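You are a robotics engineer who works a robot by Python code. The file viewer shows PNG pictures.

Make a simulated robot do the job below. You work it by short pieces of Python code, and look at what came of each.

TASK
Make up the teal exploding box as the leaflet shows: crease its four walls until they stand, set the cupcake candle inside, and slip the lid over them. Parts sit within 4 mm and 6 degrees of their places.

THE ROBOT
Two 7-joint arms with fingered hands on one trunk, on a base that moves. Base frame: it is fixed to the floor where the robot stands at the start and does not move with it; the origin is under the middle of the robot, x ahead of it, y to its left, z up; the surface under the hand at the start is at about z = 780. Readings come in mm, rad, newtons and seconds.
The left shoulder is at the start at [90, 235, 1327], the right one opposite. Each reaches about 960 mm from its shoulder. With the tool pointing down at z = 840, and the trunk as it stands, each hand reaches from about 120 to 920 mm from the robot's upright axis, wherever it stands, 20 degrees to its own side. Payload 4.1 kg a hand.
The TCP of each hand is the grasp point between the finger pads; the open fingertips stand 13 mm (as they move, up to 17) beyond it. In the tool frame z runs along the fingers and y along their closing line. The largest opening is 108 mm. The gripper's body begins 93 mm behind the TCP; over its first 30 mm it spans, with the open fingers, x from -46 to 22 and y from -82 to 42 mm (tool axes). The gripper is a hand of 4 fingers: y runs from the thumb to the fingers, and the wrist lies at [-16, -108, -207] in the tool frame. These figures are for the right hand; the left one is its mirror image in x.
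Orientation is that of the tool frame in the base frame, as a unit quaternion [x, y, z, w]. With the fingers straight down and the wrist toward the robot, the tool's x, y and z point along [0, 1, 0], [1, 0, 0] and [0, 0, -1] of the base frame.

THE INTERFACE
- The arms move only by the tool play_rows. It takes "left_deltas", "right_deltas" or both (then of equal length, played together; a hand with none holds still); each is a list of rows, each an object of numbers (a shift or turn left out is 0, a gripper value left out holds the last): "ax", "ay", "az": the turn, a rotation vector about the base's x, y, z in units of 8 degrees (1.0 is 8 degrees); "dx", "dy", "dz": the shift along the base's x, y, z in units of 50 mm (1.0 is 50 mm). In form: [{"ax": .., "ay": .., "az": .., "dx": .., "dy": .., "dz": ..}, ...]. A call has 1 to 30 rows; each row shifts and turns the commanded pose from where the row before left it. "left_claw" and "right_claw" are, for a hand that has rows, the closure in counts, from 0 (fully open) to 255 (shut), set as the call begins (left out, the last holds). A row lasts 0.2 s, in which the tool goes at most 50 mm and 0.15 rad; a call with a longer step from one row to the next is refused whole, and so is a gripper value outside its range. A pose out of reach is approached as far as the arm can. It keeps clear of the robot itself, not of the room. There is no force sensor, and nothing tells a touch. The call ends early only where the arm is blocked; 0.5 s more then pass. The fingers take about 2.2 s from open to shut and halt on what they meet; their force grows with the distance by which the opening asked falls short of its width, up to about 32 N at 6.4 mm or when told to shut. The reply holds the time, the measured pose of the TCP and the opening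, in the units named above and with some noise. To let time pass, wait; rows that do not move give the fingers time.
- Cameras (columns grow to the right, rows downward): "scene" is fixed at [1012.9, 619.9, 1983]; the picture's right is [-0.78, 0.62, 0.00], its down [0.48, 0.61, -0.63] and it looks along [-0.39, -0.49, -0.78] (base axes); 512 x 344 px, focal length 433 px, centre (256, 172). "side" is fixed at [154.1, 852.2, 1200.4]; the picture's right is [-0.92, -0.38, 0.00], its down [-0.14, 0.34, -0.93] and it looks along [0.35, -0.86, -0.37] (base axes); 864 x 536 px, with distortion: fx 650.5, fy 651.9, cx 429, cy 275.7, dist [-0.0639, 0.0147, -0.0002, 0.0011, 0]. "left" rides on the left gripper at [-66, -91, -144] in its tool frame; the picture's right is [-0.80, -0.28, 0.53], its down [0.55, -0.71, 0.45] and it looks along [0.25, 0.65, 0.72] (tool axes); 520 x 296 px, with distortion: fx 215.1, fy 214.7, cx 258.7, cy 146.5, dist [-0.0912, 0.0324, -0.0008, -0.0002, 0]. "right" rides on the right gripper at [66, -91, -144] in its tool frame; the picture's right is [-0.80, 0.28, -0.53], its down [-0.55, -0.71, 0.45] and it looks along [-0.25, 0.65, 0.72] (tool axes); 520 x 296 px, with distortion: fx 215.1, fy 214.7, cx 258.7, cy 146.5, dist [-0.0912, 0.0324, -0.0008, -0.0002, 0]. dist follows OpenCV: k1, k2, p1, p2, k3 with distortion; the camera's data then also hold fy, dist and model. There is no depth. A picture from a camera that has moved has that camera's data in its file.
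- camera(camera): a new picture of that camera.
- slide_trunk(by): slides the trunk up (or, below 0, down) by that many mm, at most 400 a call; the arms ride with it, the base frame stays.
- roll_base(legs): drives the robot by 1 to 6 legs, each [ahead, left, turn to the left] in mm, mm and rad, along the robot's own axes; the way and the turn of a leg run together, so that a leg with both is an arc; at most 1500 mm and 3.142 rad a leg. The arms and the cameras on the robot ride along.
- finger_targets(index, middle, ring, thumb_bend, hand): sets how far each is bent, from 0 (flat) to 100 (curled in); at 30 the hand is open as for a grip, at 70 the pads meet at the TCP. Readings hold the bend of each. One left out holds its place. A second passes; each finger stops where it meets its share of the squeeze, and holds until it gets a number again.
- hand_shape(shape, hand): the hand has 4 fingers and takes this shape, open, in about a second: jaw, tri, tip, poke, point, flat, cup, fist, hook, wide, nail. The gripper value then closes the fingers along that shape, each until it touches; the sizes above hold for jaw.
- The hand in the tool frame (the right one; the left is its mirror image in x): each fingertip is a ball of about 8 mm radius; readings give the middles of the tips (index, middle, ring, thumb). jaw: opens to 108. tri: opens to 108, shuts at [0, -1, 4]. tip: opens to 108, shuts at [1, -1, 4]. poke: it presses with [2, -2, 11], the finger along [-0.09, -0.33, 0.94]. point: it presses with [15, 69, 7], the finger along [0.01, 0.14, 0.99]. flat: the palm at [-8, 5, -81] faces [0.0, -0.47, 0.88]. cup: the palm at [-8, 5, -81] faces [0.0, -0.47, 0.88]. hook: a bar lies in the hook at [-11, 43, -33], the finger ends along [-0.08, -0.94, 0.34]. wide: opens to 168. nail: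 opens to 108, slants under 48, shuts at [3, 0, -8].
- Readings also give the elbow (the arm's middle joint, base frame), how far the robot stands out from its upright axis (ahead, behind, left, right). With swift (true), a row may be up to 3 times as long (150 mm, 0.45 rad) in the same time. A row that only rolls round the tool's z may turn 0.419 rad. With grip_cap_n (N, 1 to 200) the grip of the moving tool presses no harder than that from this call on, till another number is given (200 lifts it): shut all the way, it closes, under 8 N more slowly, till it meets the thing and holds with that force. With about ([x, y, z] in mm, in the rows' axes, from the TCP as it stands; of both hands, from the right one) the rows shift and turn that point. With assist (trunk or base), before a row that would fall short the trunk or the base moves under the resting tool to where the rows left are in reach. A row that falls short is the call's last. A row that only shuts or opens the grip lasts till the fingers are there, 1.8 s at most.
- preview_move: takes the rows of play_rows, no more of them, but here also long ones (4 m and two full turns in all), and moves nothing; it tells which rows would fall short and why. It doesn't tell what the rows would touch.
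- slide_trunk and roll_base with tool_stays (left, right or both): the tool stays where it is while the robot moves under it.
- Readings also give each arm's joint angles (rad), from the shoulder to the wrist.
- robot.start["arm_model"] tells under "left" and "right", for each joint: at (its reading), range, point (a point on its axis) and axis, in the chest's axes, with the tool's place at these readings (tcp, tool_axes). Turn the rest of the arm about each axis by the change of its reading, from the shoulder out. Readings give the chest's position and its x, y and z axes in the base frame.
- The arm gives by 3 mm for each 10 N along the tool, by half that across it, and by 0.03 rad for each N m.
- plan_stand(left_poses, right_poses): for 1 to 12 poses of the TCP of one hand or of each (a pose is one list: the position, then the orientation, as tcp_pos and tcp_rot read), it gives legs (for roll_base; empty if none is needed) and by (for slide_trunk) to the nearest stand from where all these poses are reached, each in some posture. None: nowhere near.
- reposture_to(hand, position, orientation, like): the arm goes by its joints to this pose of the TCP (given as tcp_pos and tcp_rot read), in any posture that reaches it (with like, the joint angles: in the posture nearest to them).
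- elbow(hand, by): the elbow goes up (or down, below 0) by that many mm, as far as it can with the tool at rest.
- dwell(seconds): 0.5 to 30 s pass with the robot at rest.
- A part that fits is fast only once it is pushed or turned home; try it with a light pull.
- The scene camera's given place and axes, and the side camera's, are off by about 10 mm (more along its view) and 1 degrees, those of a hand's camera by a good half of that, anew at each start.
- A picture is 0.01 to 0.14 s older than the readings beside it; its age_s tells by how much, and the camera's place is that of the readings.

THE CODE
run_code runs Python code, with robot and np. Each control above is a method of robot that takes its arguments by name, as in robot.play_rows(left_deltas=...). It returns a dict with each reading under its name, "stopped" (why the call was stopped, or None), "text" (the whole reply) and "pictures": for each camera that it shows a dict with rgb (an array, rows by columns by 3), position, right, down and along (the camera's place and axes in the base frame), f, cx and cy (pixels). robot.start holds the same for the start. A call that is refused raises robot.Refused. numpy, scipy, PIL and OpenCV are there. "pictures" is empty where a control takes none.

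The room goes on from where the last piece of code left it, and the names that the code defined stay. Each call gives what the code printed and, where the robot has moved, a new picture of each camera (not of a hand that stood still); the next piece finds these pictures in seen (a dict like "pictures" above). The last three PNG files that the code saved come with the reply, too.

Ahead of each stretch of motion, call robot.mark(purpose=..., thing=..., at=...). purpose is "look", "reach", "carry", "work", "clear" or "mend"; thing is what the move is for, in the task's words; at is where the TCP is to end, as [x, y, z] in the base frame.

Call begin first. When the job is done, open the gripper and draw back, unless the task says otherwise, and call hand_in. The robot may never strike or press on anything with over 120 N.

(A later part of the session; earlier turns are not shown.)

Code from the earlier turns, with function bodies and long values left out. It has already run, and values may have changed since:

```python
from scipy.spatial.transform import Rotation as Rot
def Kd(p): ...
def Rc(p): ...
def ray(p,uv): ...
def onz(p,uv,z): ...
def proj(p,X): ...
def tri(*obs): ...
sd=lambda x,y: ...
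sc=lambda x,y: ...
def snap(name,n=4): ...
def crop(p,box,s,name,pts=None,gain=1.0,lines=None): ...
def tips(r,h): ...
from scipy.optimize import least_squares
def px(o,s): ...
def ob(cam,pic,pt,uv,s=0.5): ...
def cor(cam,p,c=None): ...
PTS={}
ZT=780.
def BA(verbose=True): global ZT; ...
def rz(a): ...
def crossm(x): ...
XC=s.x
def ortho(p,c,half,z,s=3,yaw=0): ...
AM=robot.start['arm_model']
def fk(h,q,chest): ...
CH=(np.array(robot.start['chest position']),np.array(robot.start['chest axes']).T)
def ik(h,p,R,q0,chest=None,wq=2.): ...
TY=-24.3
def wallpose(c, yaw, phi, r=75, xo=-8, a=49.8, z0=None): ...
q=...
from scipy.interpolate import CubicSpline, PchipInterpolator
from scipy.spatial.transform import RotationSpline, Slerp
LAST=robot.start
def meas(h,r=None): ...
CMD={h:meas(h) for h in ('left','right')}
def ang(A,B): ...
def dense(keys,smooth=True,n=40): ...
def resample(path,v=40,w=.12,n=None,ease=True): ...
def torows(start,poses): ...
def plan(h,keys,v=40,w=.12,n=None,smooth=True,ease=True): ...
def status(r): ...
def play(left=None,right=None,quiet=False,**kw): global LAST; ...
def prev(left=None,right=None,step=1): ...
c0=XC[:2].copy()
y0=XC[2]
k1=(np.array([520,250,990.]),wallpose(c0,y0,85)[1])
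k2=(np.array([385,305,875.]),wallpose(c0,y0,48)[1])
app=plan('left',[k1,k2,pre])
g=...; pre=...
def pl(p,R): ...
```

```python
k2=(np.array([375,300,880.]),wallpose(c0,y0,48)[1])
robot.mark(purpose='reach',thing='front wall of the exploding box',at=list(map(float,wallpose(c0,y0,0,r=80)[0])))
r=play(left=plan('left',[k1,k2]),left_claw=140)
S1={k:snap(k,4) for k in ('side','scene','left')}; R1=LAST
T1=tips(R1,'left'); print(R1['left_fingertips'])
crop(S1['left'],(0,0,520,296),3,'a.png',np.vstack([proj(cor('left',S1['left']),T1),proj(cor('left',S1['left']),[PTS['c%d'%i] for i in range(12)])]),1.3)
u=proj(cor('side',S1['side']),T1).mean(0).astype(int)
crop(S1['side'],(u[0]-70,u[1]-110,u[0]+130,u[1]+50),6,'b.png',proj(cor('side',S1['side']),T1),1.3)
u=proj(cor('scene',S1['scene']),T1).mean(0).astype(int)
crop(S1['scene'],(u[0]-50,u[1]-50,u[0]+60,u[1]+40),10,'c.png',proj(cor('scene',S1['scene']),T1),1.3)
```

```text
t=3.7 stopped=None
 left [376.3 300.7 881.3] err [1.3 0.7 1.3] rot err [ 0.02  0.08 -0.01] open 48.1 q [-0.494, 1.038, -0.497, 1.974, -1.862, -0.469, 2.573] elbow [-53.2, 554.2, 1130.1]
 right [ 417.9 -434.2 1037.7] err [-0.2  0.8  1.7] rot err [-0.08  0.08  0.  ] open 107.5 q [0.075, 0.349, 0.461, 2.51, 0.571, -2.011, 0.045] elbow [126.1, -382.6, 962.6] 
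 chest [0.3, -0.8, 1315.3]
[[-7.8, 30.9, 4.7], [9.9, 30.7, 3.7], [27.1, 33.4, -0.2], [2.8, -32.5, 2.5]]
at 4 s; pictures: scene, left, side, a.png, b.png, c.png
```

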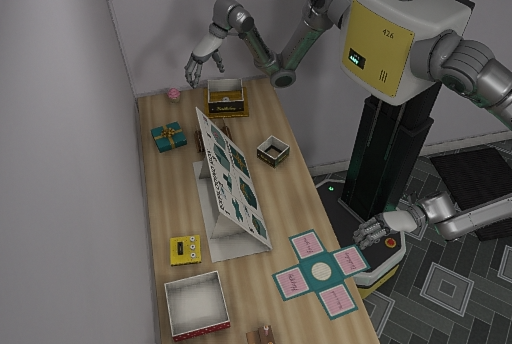

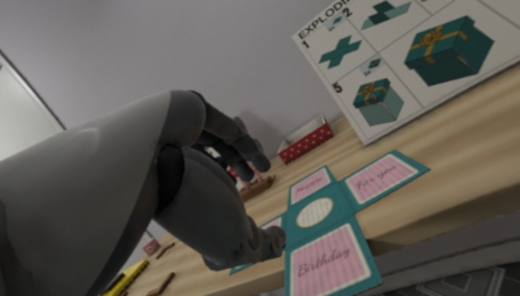

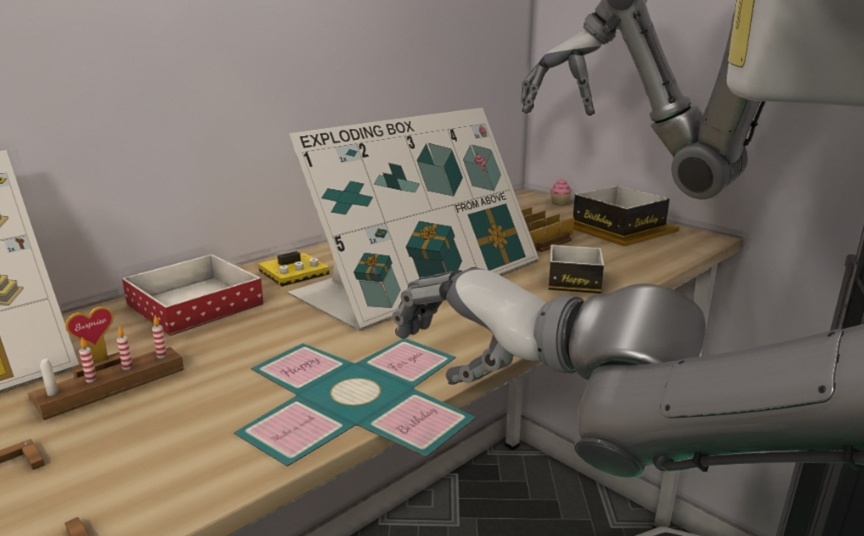

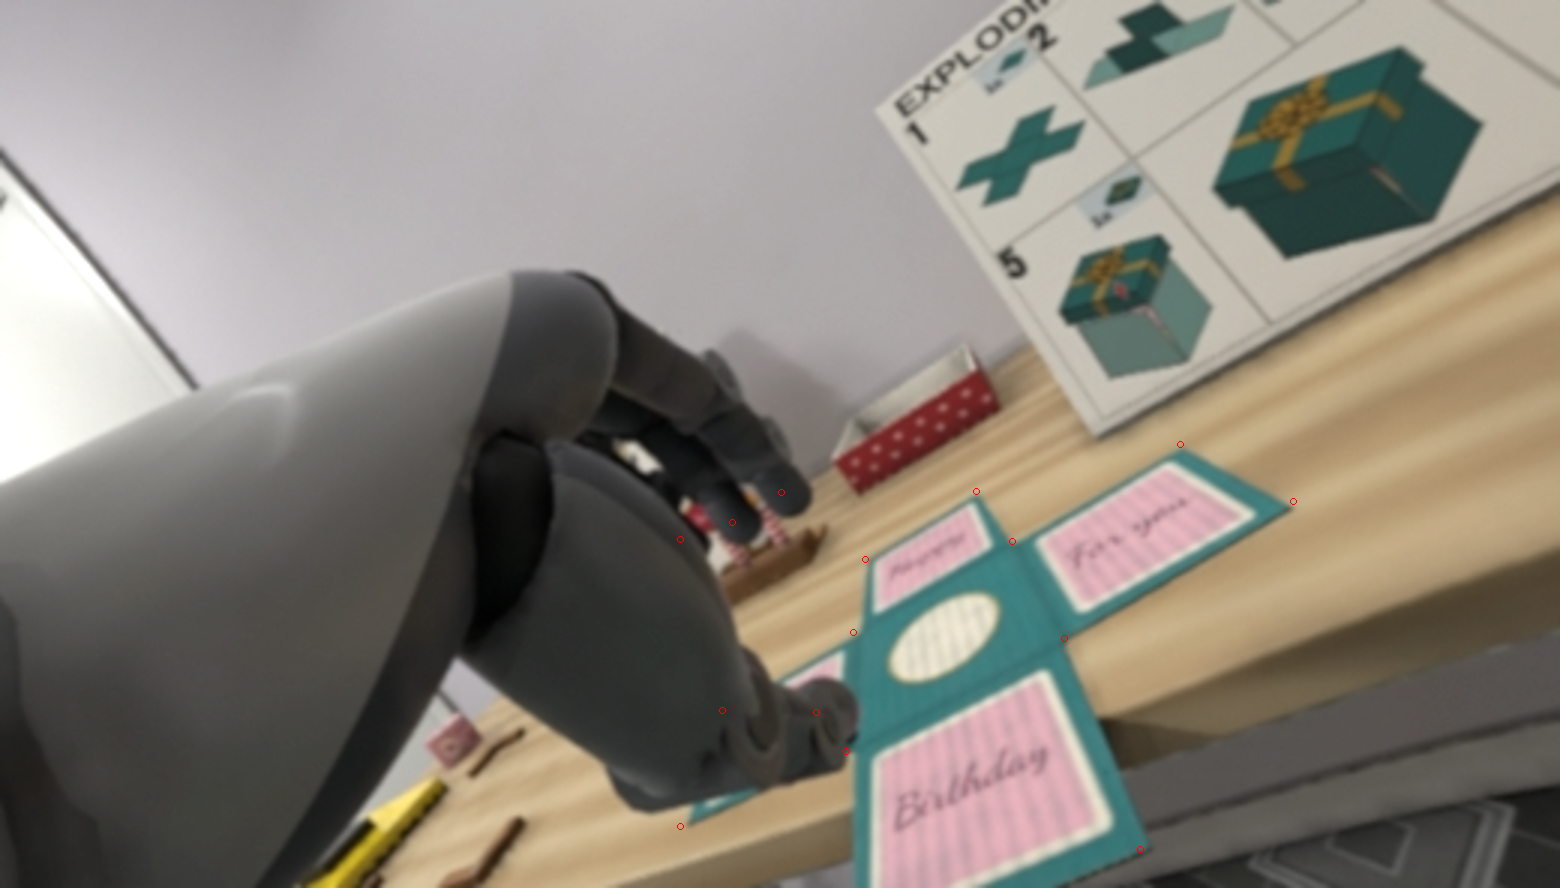

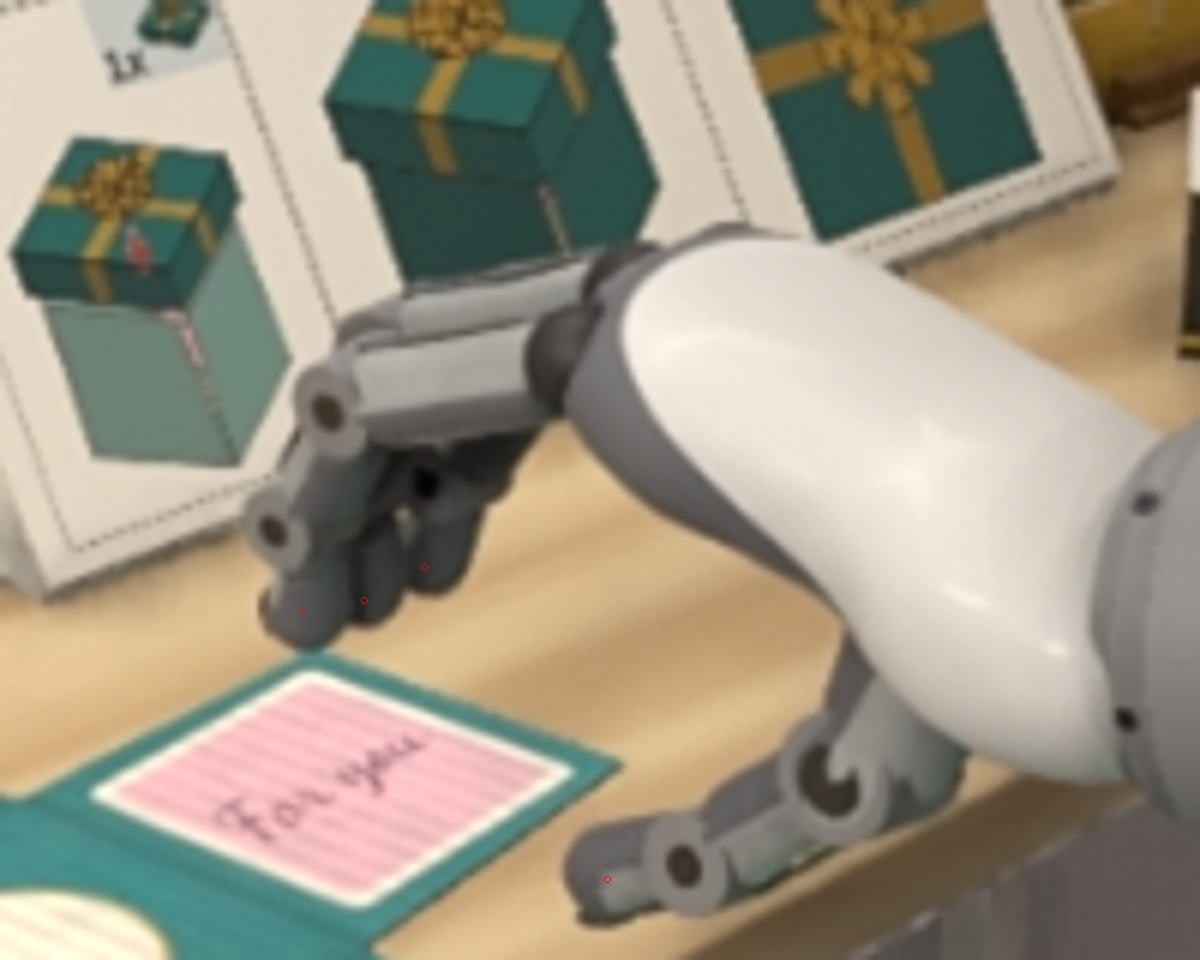

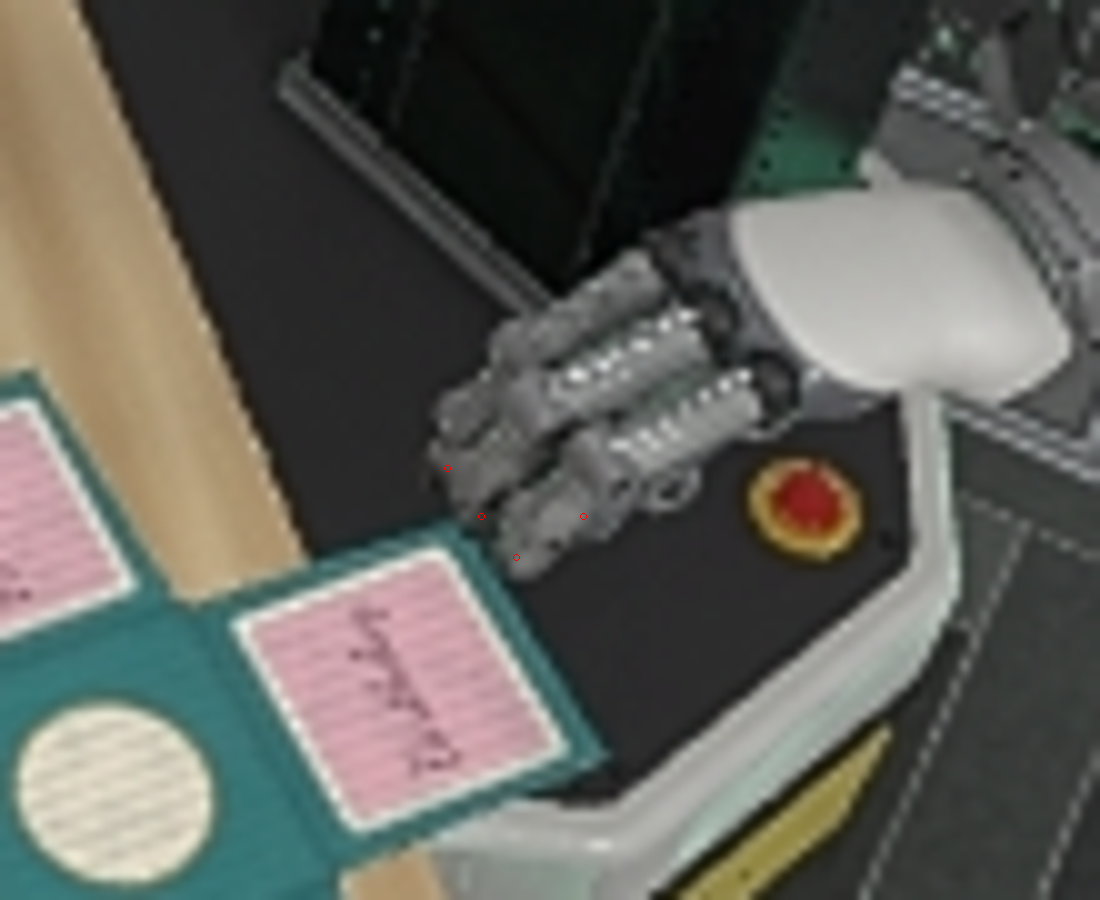

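```python
f=px((0,0),3)
for n,q in [('c0',(866,564)),('c1',(979,495)),('c2',(1015,546)),('c3',(1181,449)),('c4',(1294,508)),('c5',(1066,643)),('c6',(1153,852)),('c9',(686,828)),('c11',(857,636)),('lf_tl',(875,110)),('lf_bl',(1098,437)),('rb_fl',(833,461)),('rb_fr',(980,367)),('rb_br',(967,346))]: ob('left',S1['left'],n,f(*q),0.6)
for i,q in [(0,(785,491)),(1,(735,521)),(3,(828,707))]: ob('left',S1['left'],T1[i],f(*q),1.2)
u=proj(cor('side',S1['side']),T1).mean(0).astype(int); f=px((u[0]-70,u[1]-110),6)
for i,q in [(0,(432,562)),(1,(369,592)),(2,(307,610)),(3,(604,868))]: ob('side',S1['side'],T1[i],f(*q),0.8)
u=proj(cor('scene',S1['scene']),T1).mean(0).astype(int); f=px((u[0]-50,u[1]-50),10)
ob('scene',S1['scene'],T1[2],f(525,552),1.0)
BA()
C12=np.array([PTS['c%d'%i][:2] for i in range(12)])
s=least_squares(lambda x:(crossm(x)-C12).ravel(),XC); XC=s.x; print(XC,[round(PTS['c%d'%i][2],1) for i in range(12)])
c0=XC[:2].copy(); y0=XC[2]
k3=(wallpose(c0,y0,0,r=116)[0]+[0,0,38],wallpose(c0,y0,20)[1])
k4=(wallpose(c0,y0,0,r=110)[0]+[0,0,2],wallpose(c0,y0,4)[1])
g=wallpose(c0,y0,0,r=80)
path=plan('left',[k3,k4,g],v=25)
n=rz(y0)[:,0]
for p,R in path:
    t=p+np.array(R1['left_fingertips'])@R.T
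    print([(round(-(x[:2]-c0)@n[:2]-49.8),round(x[2]-ZT)) for x in t[[0,3]]])
prev(path);
```

```text
side [-3.37  2.21 -6.84] [0.14, 0.06, 0.02]
scene [  0.59   4.73 -10.39] [-0.31, 0.61, 0.71]
left [-2.71 -2.3   7.83] [-0.23, -0.04, 0.14]
right [ -1.29   1.03 -12.22] [0.36, -0.16, 0.1]
ZT 780.2184271556318 rms 0.46704754965323353
  out scene c5 [0.91 0.16]
  out scene c11 [-0.52  1.25]
  out left rb_fr [-0.94  1.12]
  out left [355.38 309.48 857.73] [-2.77  1.47]
[495.92 269.   -15.7   49.88  94.79  44.69] [np.float64(781.4), np.float64(781.3), np.float64(780.9), np.float64(781.5), np.float64(781.2), np.float64(781.0), np.float64(781.3), np.float64(781.9), np.float64(781.3), np.float64(780.7), np.float64(781.3), np.float64(781.4)]
[(59, 111), (105, 67)]
[(76, 98), (117, 49)]
[(90, 86), (124, 33)]
[(98, 73), (126, 16)]
[(102, 60), (123, 0)]
[(104, 44), (118, -18)]
[(103, 33), (109, -30)]
[(85, 31), (88, -32)]
[(75, 31), (77, -32)]
left hand would fall short: row 9 (row 9: joint 6, 7 at its end (1 is at the shoulder); short by 10.0 mm and 0.017 rad; another posture of the arm reaches the last pose; with assist the robot looks for a place from which the rows are in reach)
left fingertips at the last pose, as now bent (base frame): [[371.0, 288.0, 813.0], [375.0, 305.0, 814.0], [375.0, 323.0, 815.0], [372.0, 299.0, 750.0]]
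at 4 s; pictures: scene, side
```

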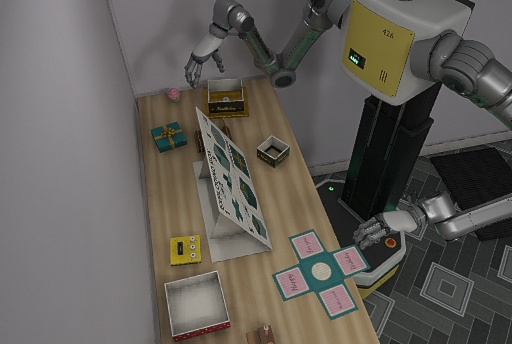

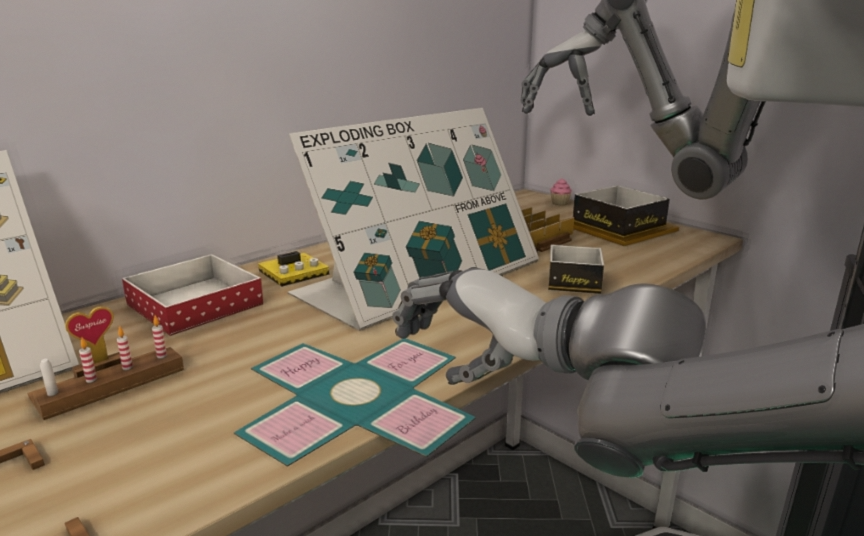

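```python
r=robot.slide_trunk(by=-60,tool_stays='left'); LAST=r
CMD['right']=meas('right'); status(r)
path=plan('left',[k3,k4,g],v=25)
prev(path)
prev([k3,k4,g]+[wallpose(c0,y0,f,r=80) for f in range(15,121,15)]+[wallpose(c0,y0-t,90,r=80) for t in range(0,181,15)]);
```

```text
t=5.2 stopped=None
 left [376.4 300.3 882.1] err [1.4 0.3 2.1] rot err [ 0.02  0.08 -0.01] open 48.1 q [-0.593, 1.056, -0.36, 2.129, -1.695, -0.382, 2.41] elbow [-80.3, 558.0, 1093.1]
 right [ 418.6 -434.7  976.2] err [0. 0. 0.] rot err [0. 0. 0.] open 107.5 q [0.068, 0.347, 0.457, 2.506, 0.569, -2.0, 0.044] elbow [123.0, -382.0, 904.4] 
 chest [1.6, 1.6, 1257.4]
every row is in reach
left fingertips at the last pose, as now bent (base frame): [[372.0, 288.0, 814.0], [376.0, 306.0, 815.0], [376.0, 323.0, 816.0], [373.0, 299.0, 751.0]]
every row is in reach
left fingertips at the last pose, as now bent (base frame): [[519.0, 280.0, 858.0], [513.0, 263.0, 859.0], [508.0, 247.0, 863.0], [577.0, 253.0, 860.0]]
at 5 s; pictures: scene, right, side
```

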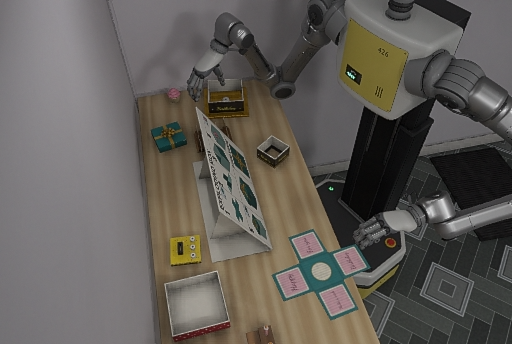

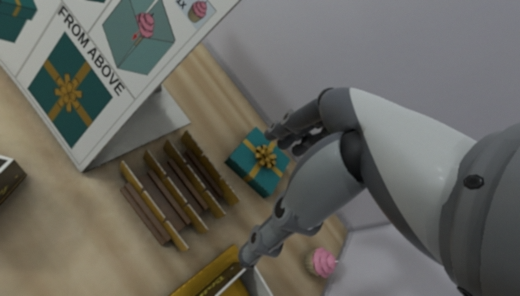

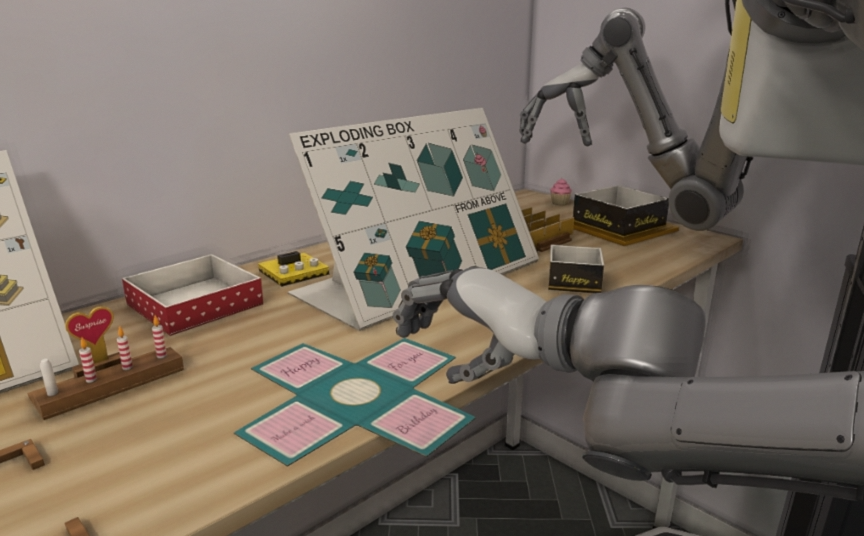

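```python
S1r=snap('right',4); R1r=LAST
CMD['left']=(CMD['left'][0]+[1.3,.5,1.7],CMD['left'][1])
r=play(left=plan('left',[k3,k4,g],v=25))
S2={k:snap(k,4) for k in ('side','scene','left')}; R2=LAST
def look(S,r,h='left',pts=None,side_box=(220,260,560,500),gain=1.3):
    T=tips(r,h); X=T if pts is None else np.vstack([T,pts])
    crop(S[h],(120,20,440,296),4,'a.png',proj(cor(h,S[h]),X),gain)
    crop(S['side'],side_box,4,'b.png',proj(cor('side',S['side']),X),gain)
    crop(S['scene'],(255,205,405,335),8,'c.png',proj(cor('scene',S['scene']),X),gain)
look(S2,R2,pts=[PTS['c%d'%i] for i in range(12)])
```

```text
t=7.5 stopped=None
 left [367.9 295.8 780.4] err [-0.89 -0.61 -0.32] rot err [-0.06 -0.05 -0.22] open 48.1 q [-0.082, 0.77, -0.99, 1.157, -2.276, -1.689, 3.014] elbow [54.8, 487.6, 962.8]
 right [ 418.5 -434.8  975.9] err [-0.1 -0.1 -0.3] rot err [0. 0. 0.] open 107.5 q [0.072, 0.351, 0.461, 2.51, 0.572, -2.007, 0.047] elbow [131.3, -384.0, 902.6] 
 chest [2.5, -1.4, 1255.2]
at 7 s; pictures: scene, left, side, a.png, b.png, c.png
```

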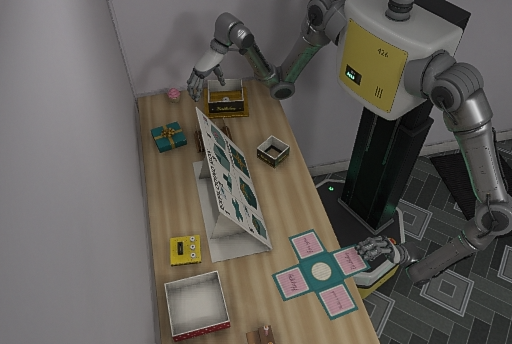

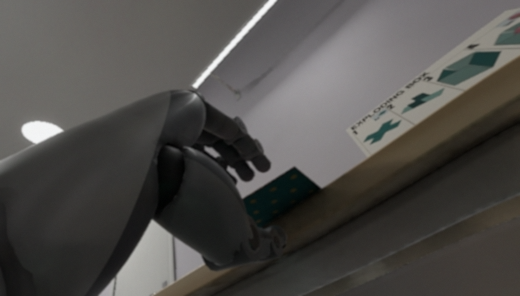

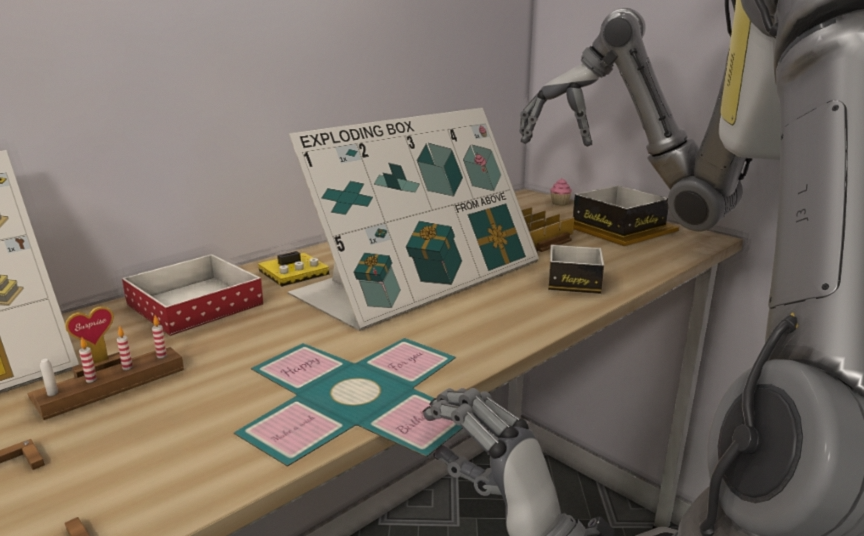

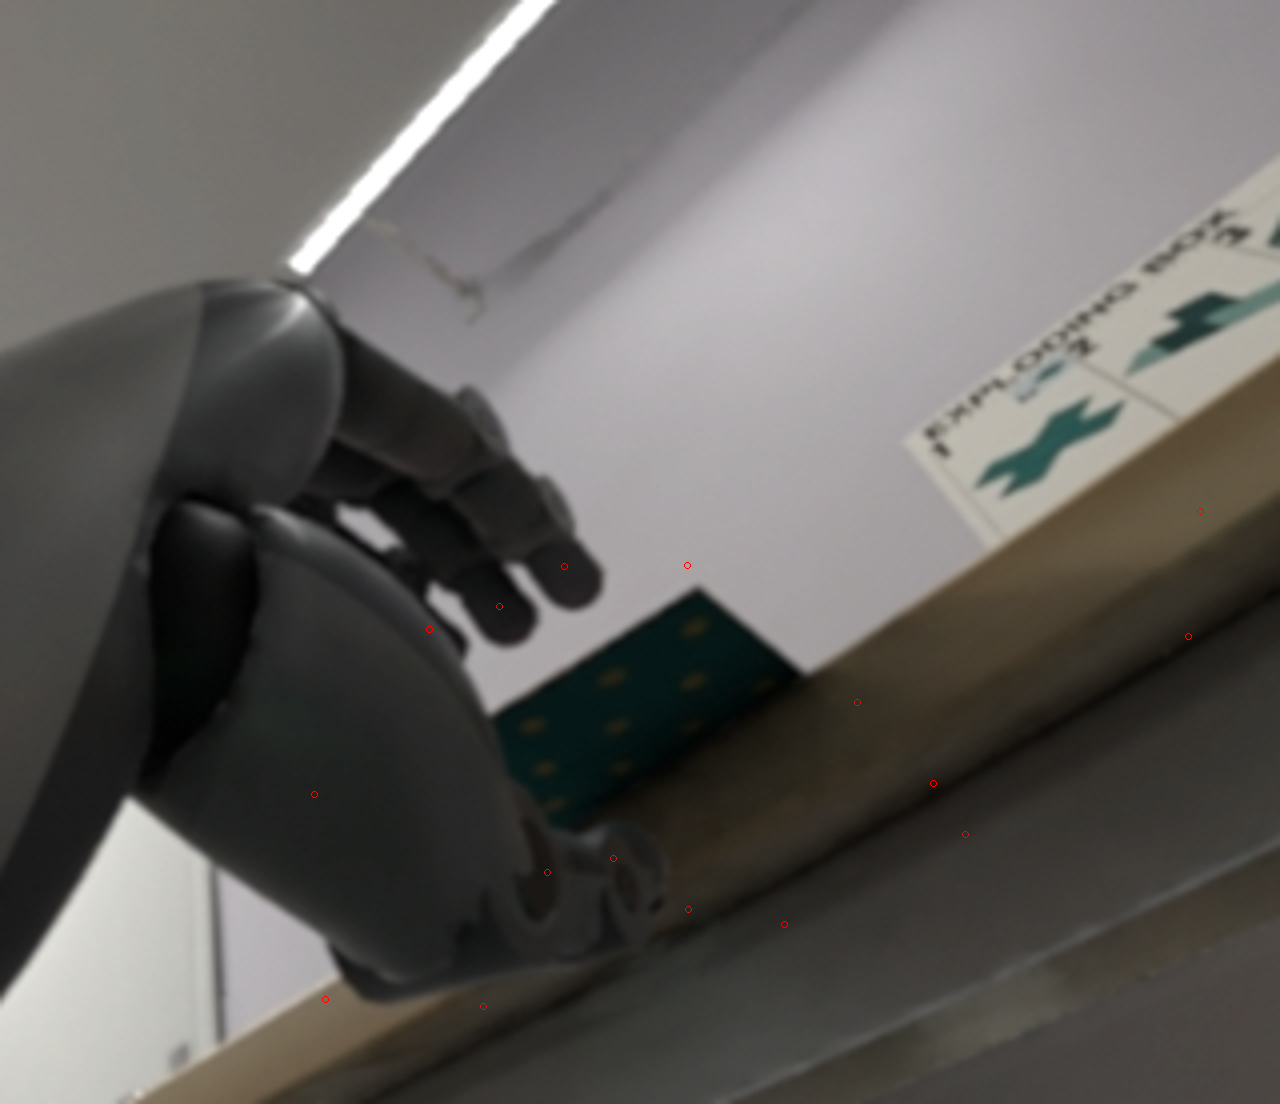

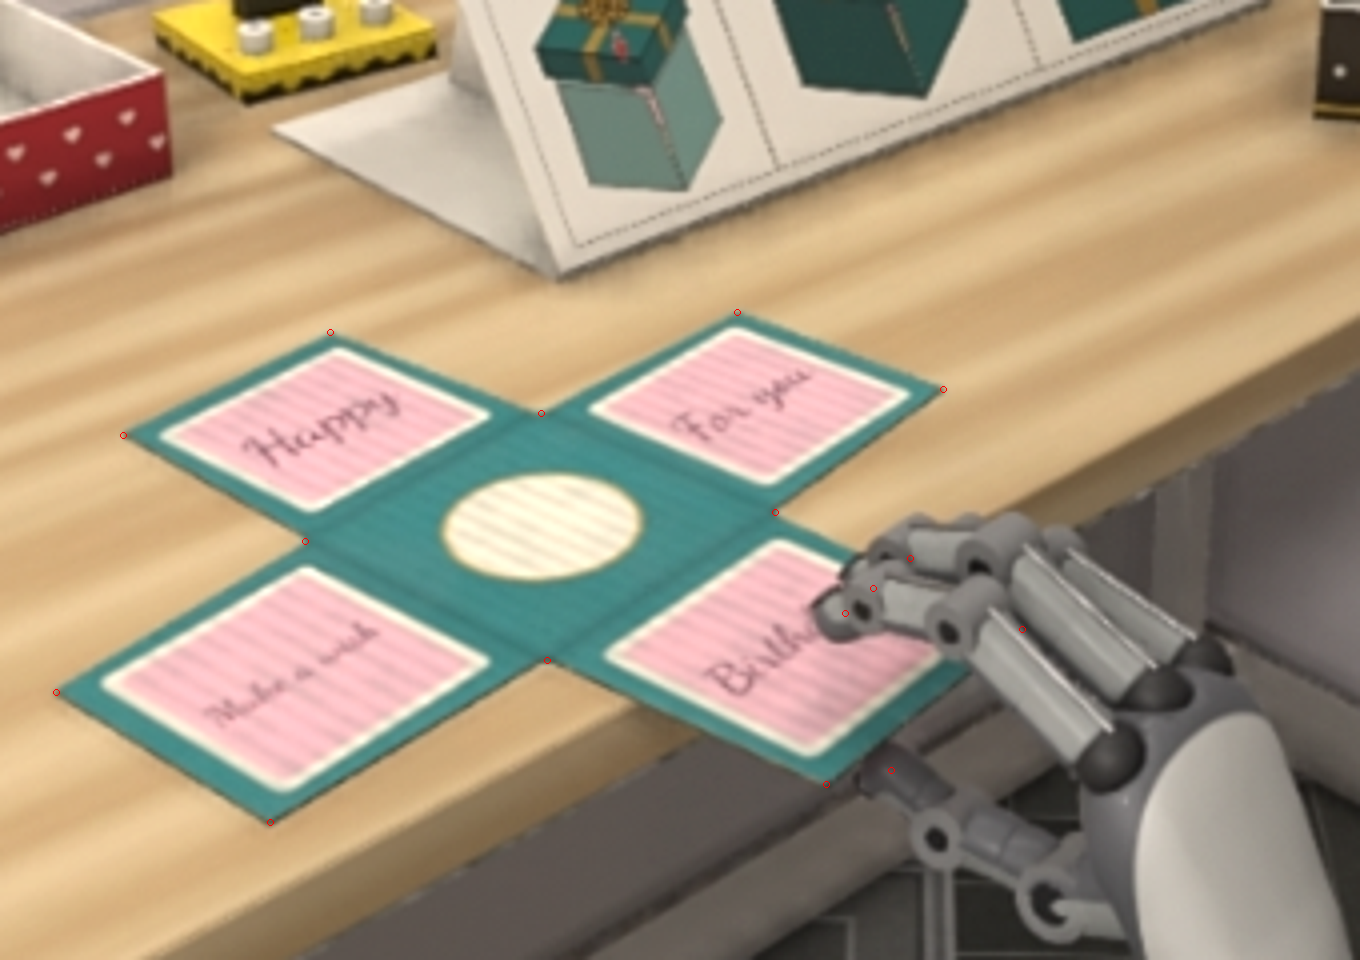

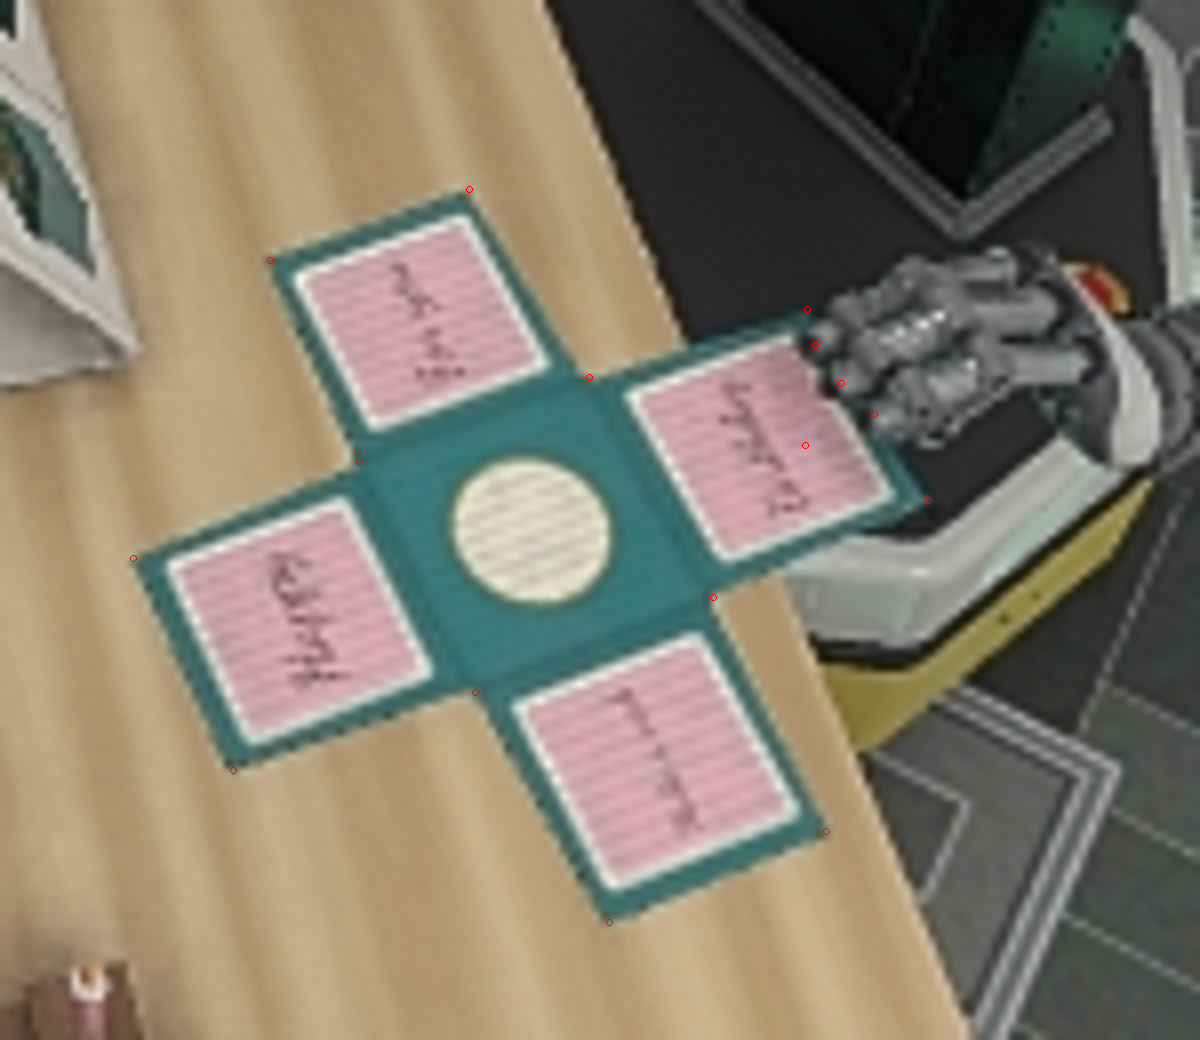

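```python
T2=tips(R2,'left')
f=px((120,20),4)
ob('left',S2['left'],'c6',f(699,585),0.6); ob('left',S2['left'],'lf_tl',f(901,441),0.7)
for i,q in [(0,(571,577)),(1,(505,614))]: ob('left',S2['left'],T2[i],f(*q),1.2)
f=px((220,260),4)
ob('side',S2['side'],T2[2],f(838,617),0.8); ob('side',S2['side'],T2[3],f(884,770),0.8)
BA()
C12=np.array([PTS['c%d'%i][:2] for i in range(12)])
s=least_squares(lambda x:(crossm(x)-C12).ravel(),XC); XC=s.x; print(XC,[round(float(PTS['c%d'%i][2]),1) for i in range(12)])
c0=XC[:2].copy(); y0=XC[2]
print(wallpose(c0,y0,0,r=80)[0],meas('left')[0])
robot.mark(purpose='work',thing='crease the front wall',at=list(map(float,wallpose(c0,y0,97,r=80)[0])))
r=play(left=[CMD['left']],left_claw=255,grip_cap_n=14)
print(r['left_fingertips'],r['left_bend'])
S3={k:snap(k,2) for k in ('side','scene','left')}; look(S3,r,pts=[PTS['c%d'%i] for i in range(12)])
```

```text
side [-3.44  2.48 -6.52] [0.12, 0.05, 0.03]
scene [ 0.7   4.79 -9.94] [-0.32, 0.62, 0.7]
left [-3.22 -3.56  7.  ] [-0.1, -0.12, 0.18]
right [ -1.37   1.02 -12.21] [0.36, -0.2, 0.11]
ZT 780.0702009323236 rms 0.5626704982929885
  out side c6 [-0.8  0.8]
  out scene c11 [-0.49  1.26]
  out left rb_fr [-1.01  1.17]
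  out left [355.38 309.48 857.73] [-2.53  2.16]
  out left c6 [-0.21 -1.47]
  out side [375.11 321.95 813.78] [ 1.88 -0.75]
  out side [371.1  297.77 747.9 ] [1.82 0.27]
[496.12 268.44 -15.63  49.91  94.74  44.74] [781.2, 781.1, 780.7, 781.4, 781.0, 780.9, 779.6, 781.6, 781.2, 780.6, 781.1, 781.2]
[368.97 295.72 780.57] [367.9 295.8 780.4]
t=10.7 stopped=None
 left [367.6 295.7 780. ] err [-1.19 -0.71 -0.72] rot err [ 0.08  0.16 -0.11] open 0.2 q [-0.082, 0.77, -0.988, 1.157, -2.278, -1.689, 3.012] elbow [54.8, 487.6, 962.8]
 right [ 417.9 -433.5  977.2] err [-0.7  1.2  1. ] rot err [-0.08  0.08  0.  ] open 107.5 q [0.072, 0.351, 0.459, 2.51, 0.572, -2.007, 0.047] elbow [131.3, -384.0, 902.6] 
 chest [2.5, -1.5, 1255.1]
[[-8.5, 1.5, 3.8], [10.8, 1.5, 3.5], [28.7, 2.4, 0.3], [-1.1, -10.5, 2.9]] [70.0, 71.0, 71.0, 68.0]
at 11 s; pictures: scene, left, side, a.png, b.png, c.png
```

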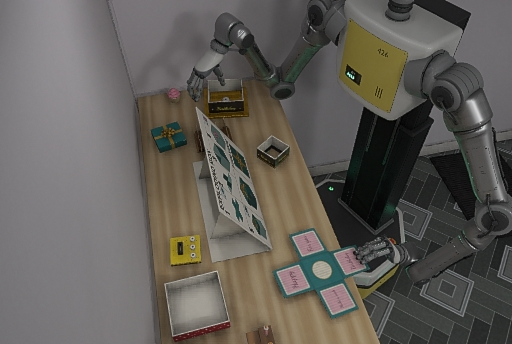

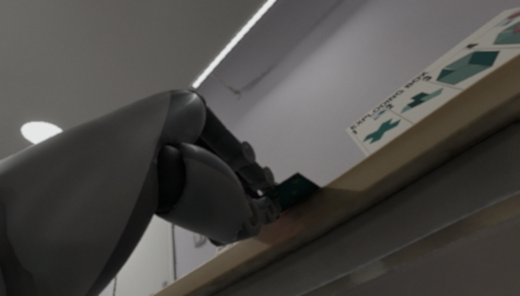

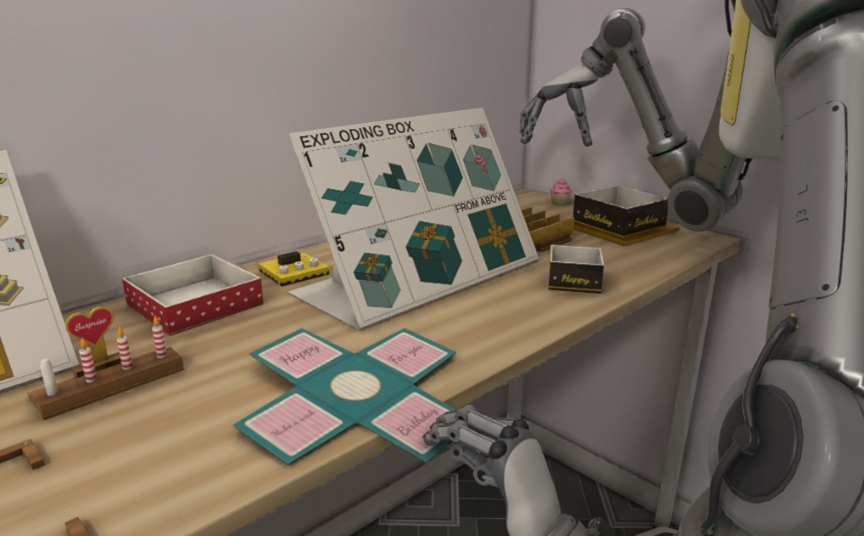

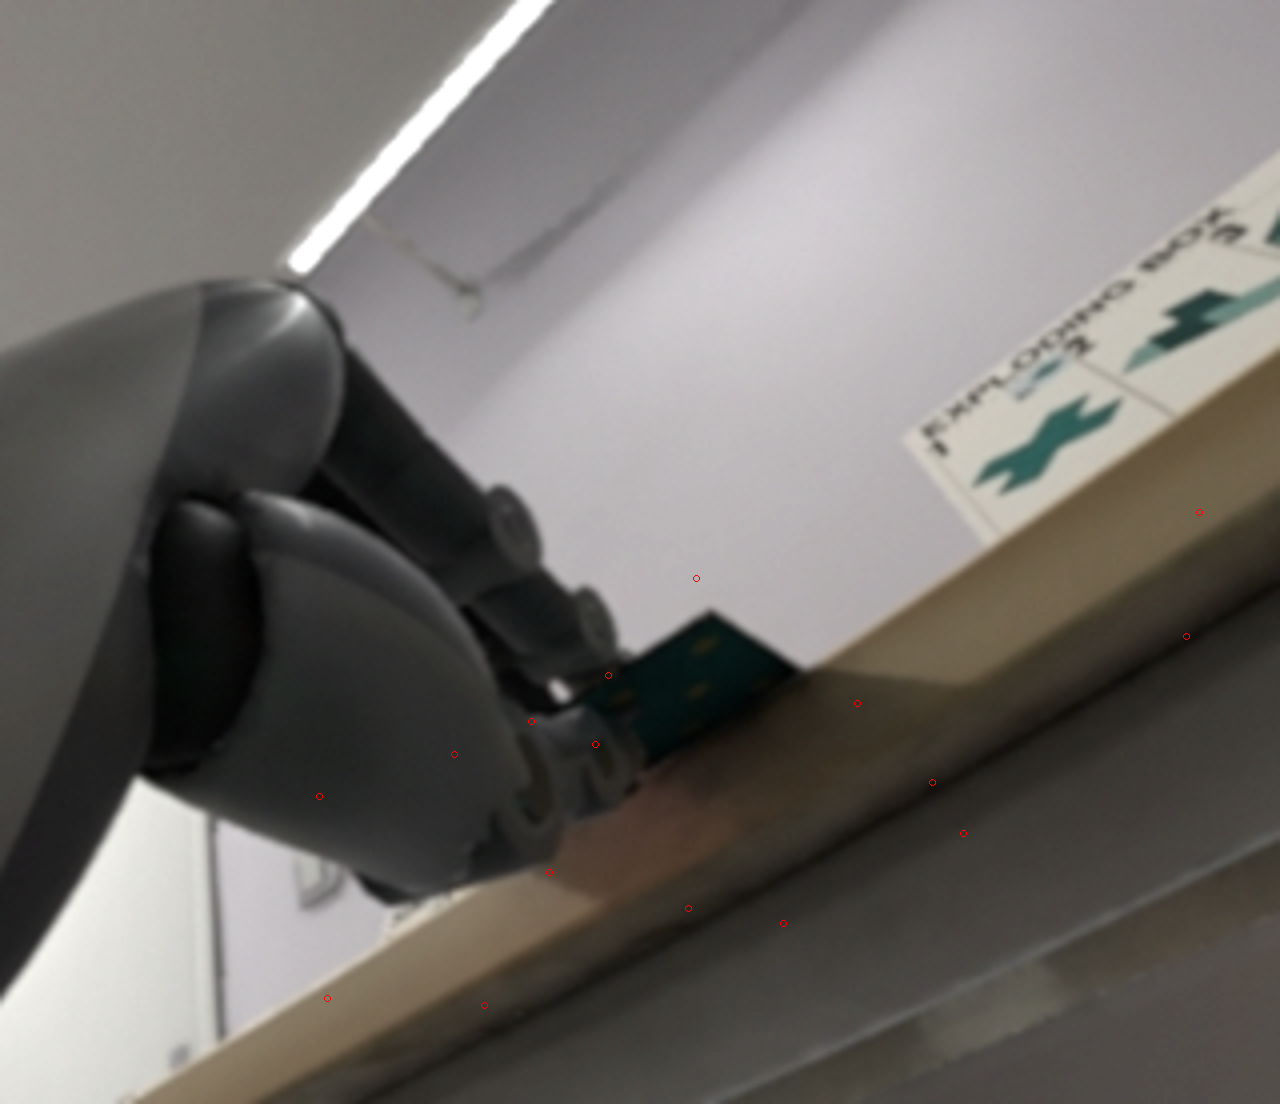

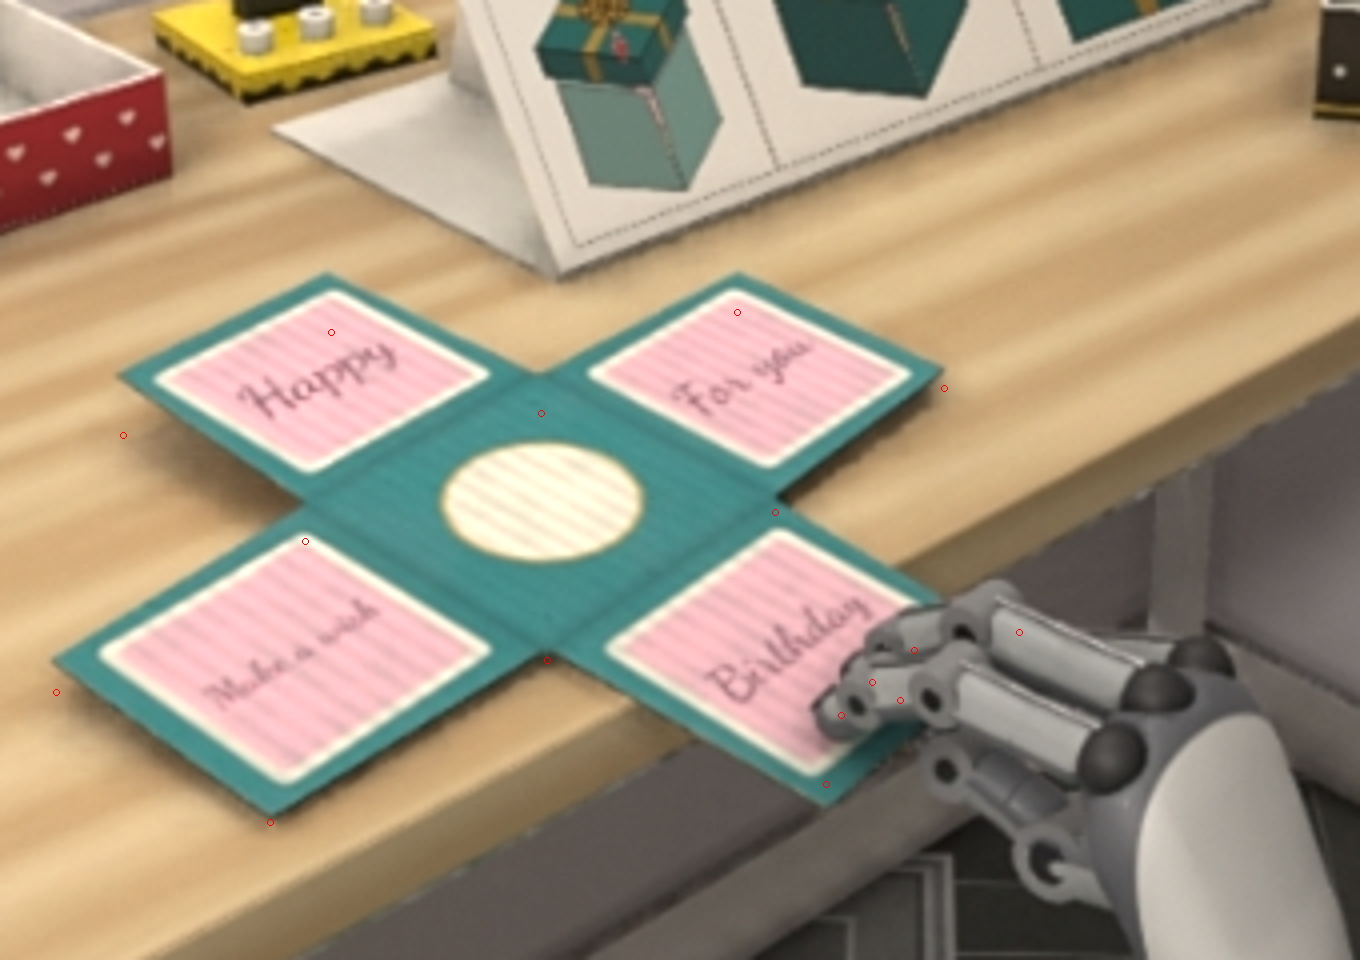

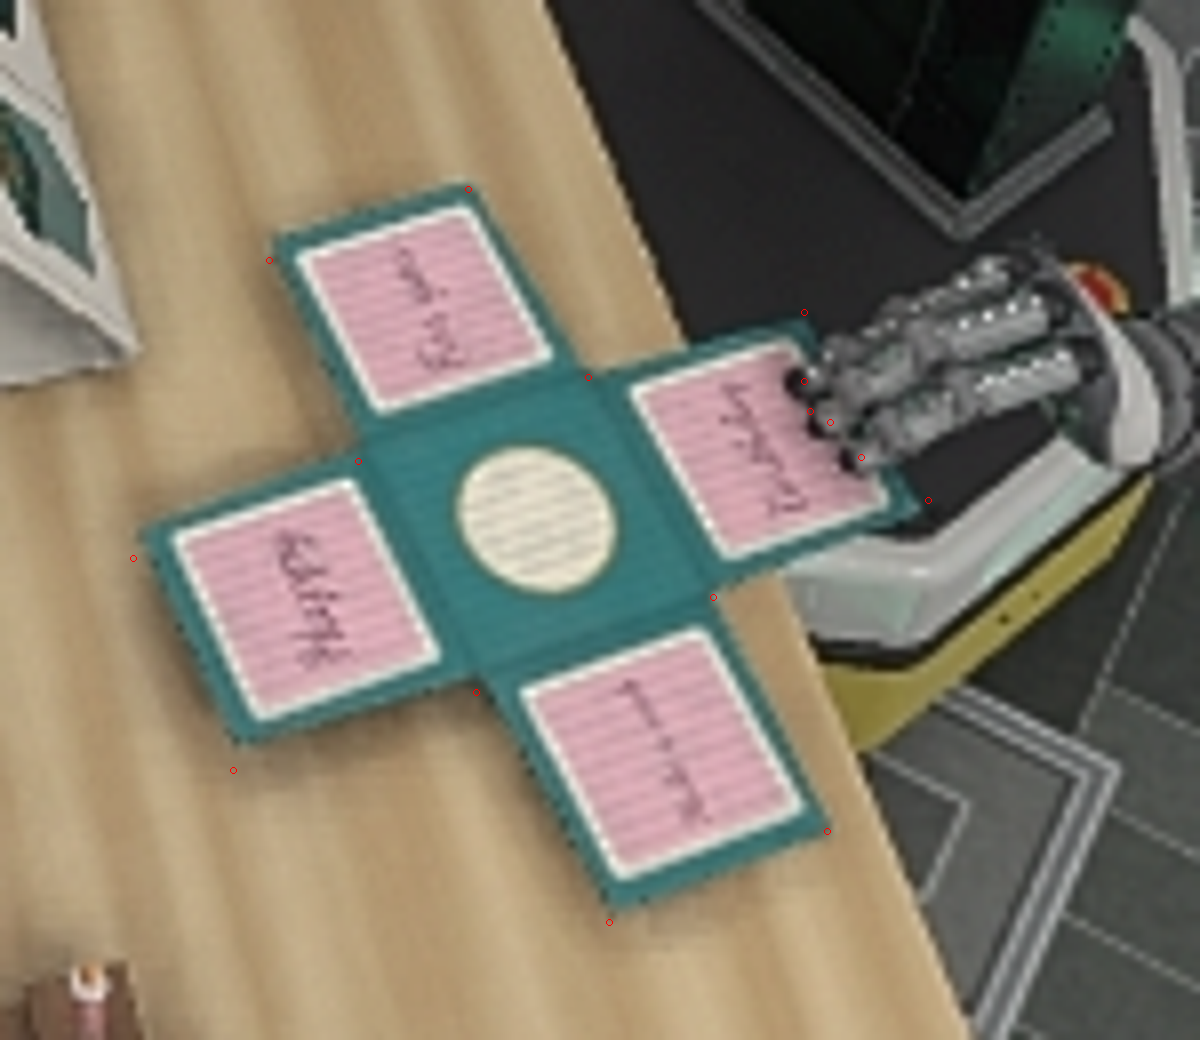

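```python
def wp(c,yaw,phi,r=80,yo=4.5,dz=1.0,xo=-8):
    p,R=wallpose(c,yaw,phi,r=r,xo=xo)
    return p+yo*R[:,1]+[0,0,dz],R
def arc(c,yaw,f0,f1,**k): return [wp(c,yaw,f,**k) for f in np.linspace(f0,f1,max(2,int(abs(f1-f0)/5)+1))]
path=plan('left',arc(c0,y0,5,100,r=81),w=.11,smooth=False); print(len(path))
r=play(left=path)
print(r['left_fingertips'],r['left_bend'])
def boxpts(c,yaw,phis,z=None,tilt=(0,0),a=49.9,L=94.8,w=44.7):
    # walls k=0..3: wall k has inward heading yaw+90k
    z=ZT+.7 if z is None else z
    W=[]
    for k,ph in enumerate(phis):
        n=rz(90*k)[:,0]; l=rz(90*k)[:,1]; ph=np.radians(ph); d=-n*np.cos(ph)+np.array([0,0,1])*np.sin(ph)
        W.append([-a*n+(a-.7)*l,-a*n+L*d+w*l,-a*n+L*d-w*l,-a*n-(a-.7)*l])
    R=rz(yaw)@Rot.from_rotvec(np.radians([tilt[0],tilt[1],0])).as_matrix()
    return np.array(W)@R.T+[c[0],c[1],z]
def lookb(S,W,h='left',side_box=(220,260,560,500),gain=1.3,sc_box=(255,205,405,335),hb=(120,60,480,296)):
    L=lambda cam:[proj(cor(cam,S[cam]),np.vstack([w,w[:1]])) for w in W]
    if h in S: crop(S[h],hb,4,'a.png',None,gain,L(h))
    crop(S['side'],side_box,4,'b.png',None,gain,L('side'))
    crop(S['scene'],sc_box,8,'c.png',None,gain,L('scene'))
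def snaps(cams=('side','scene','left'),n=3): return {k:snap(k,n) for k in cams}
S4=snaps(); lookb(S4,boxpts(c0,y0,[100,0,0,0]))
```

```text
18
t=14.8 stopped=None
 left [463.9 269.9 860. ] err [ 0.08  0.73 -0.56] rot err [-0.23  0.02 -0.01] open 0.2 q [0.695, 1.323, -1.358, 2.365, 0.473, -1.007, 1.246] elbow [235.6, 583.9, 1189.7]
 right [ 417.8 -433.5  977.1] err [-0.8  1.2  0.9] rot err [-0.08  0.08  0.  ] open 107.5 q [0.072, 0.351, 0.463, 2.513, 0.576, -2.012, 0.049] elbow [126.8, -383.1, 901.7] 
 chest [3.2, 0.4, 1254.0]
[[-8.5, 1.5, 3.8], [9.6, 1.7, 3.7], [28.2, 1.5, 0.0], [-1.1, -10.5, 2.9]] [70.0, 71.0, 72.0, 68.0]
at 15 s; pictures: scene, left, side, a.png, b.png, c.png
```

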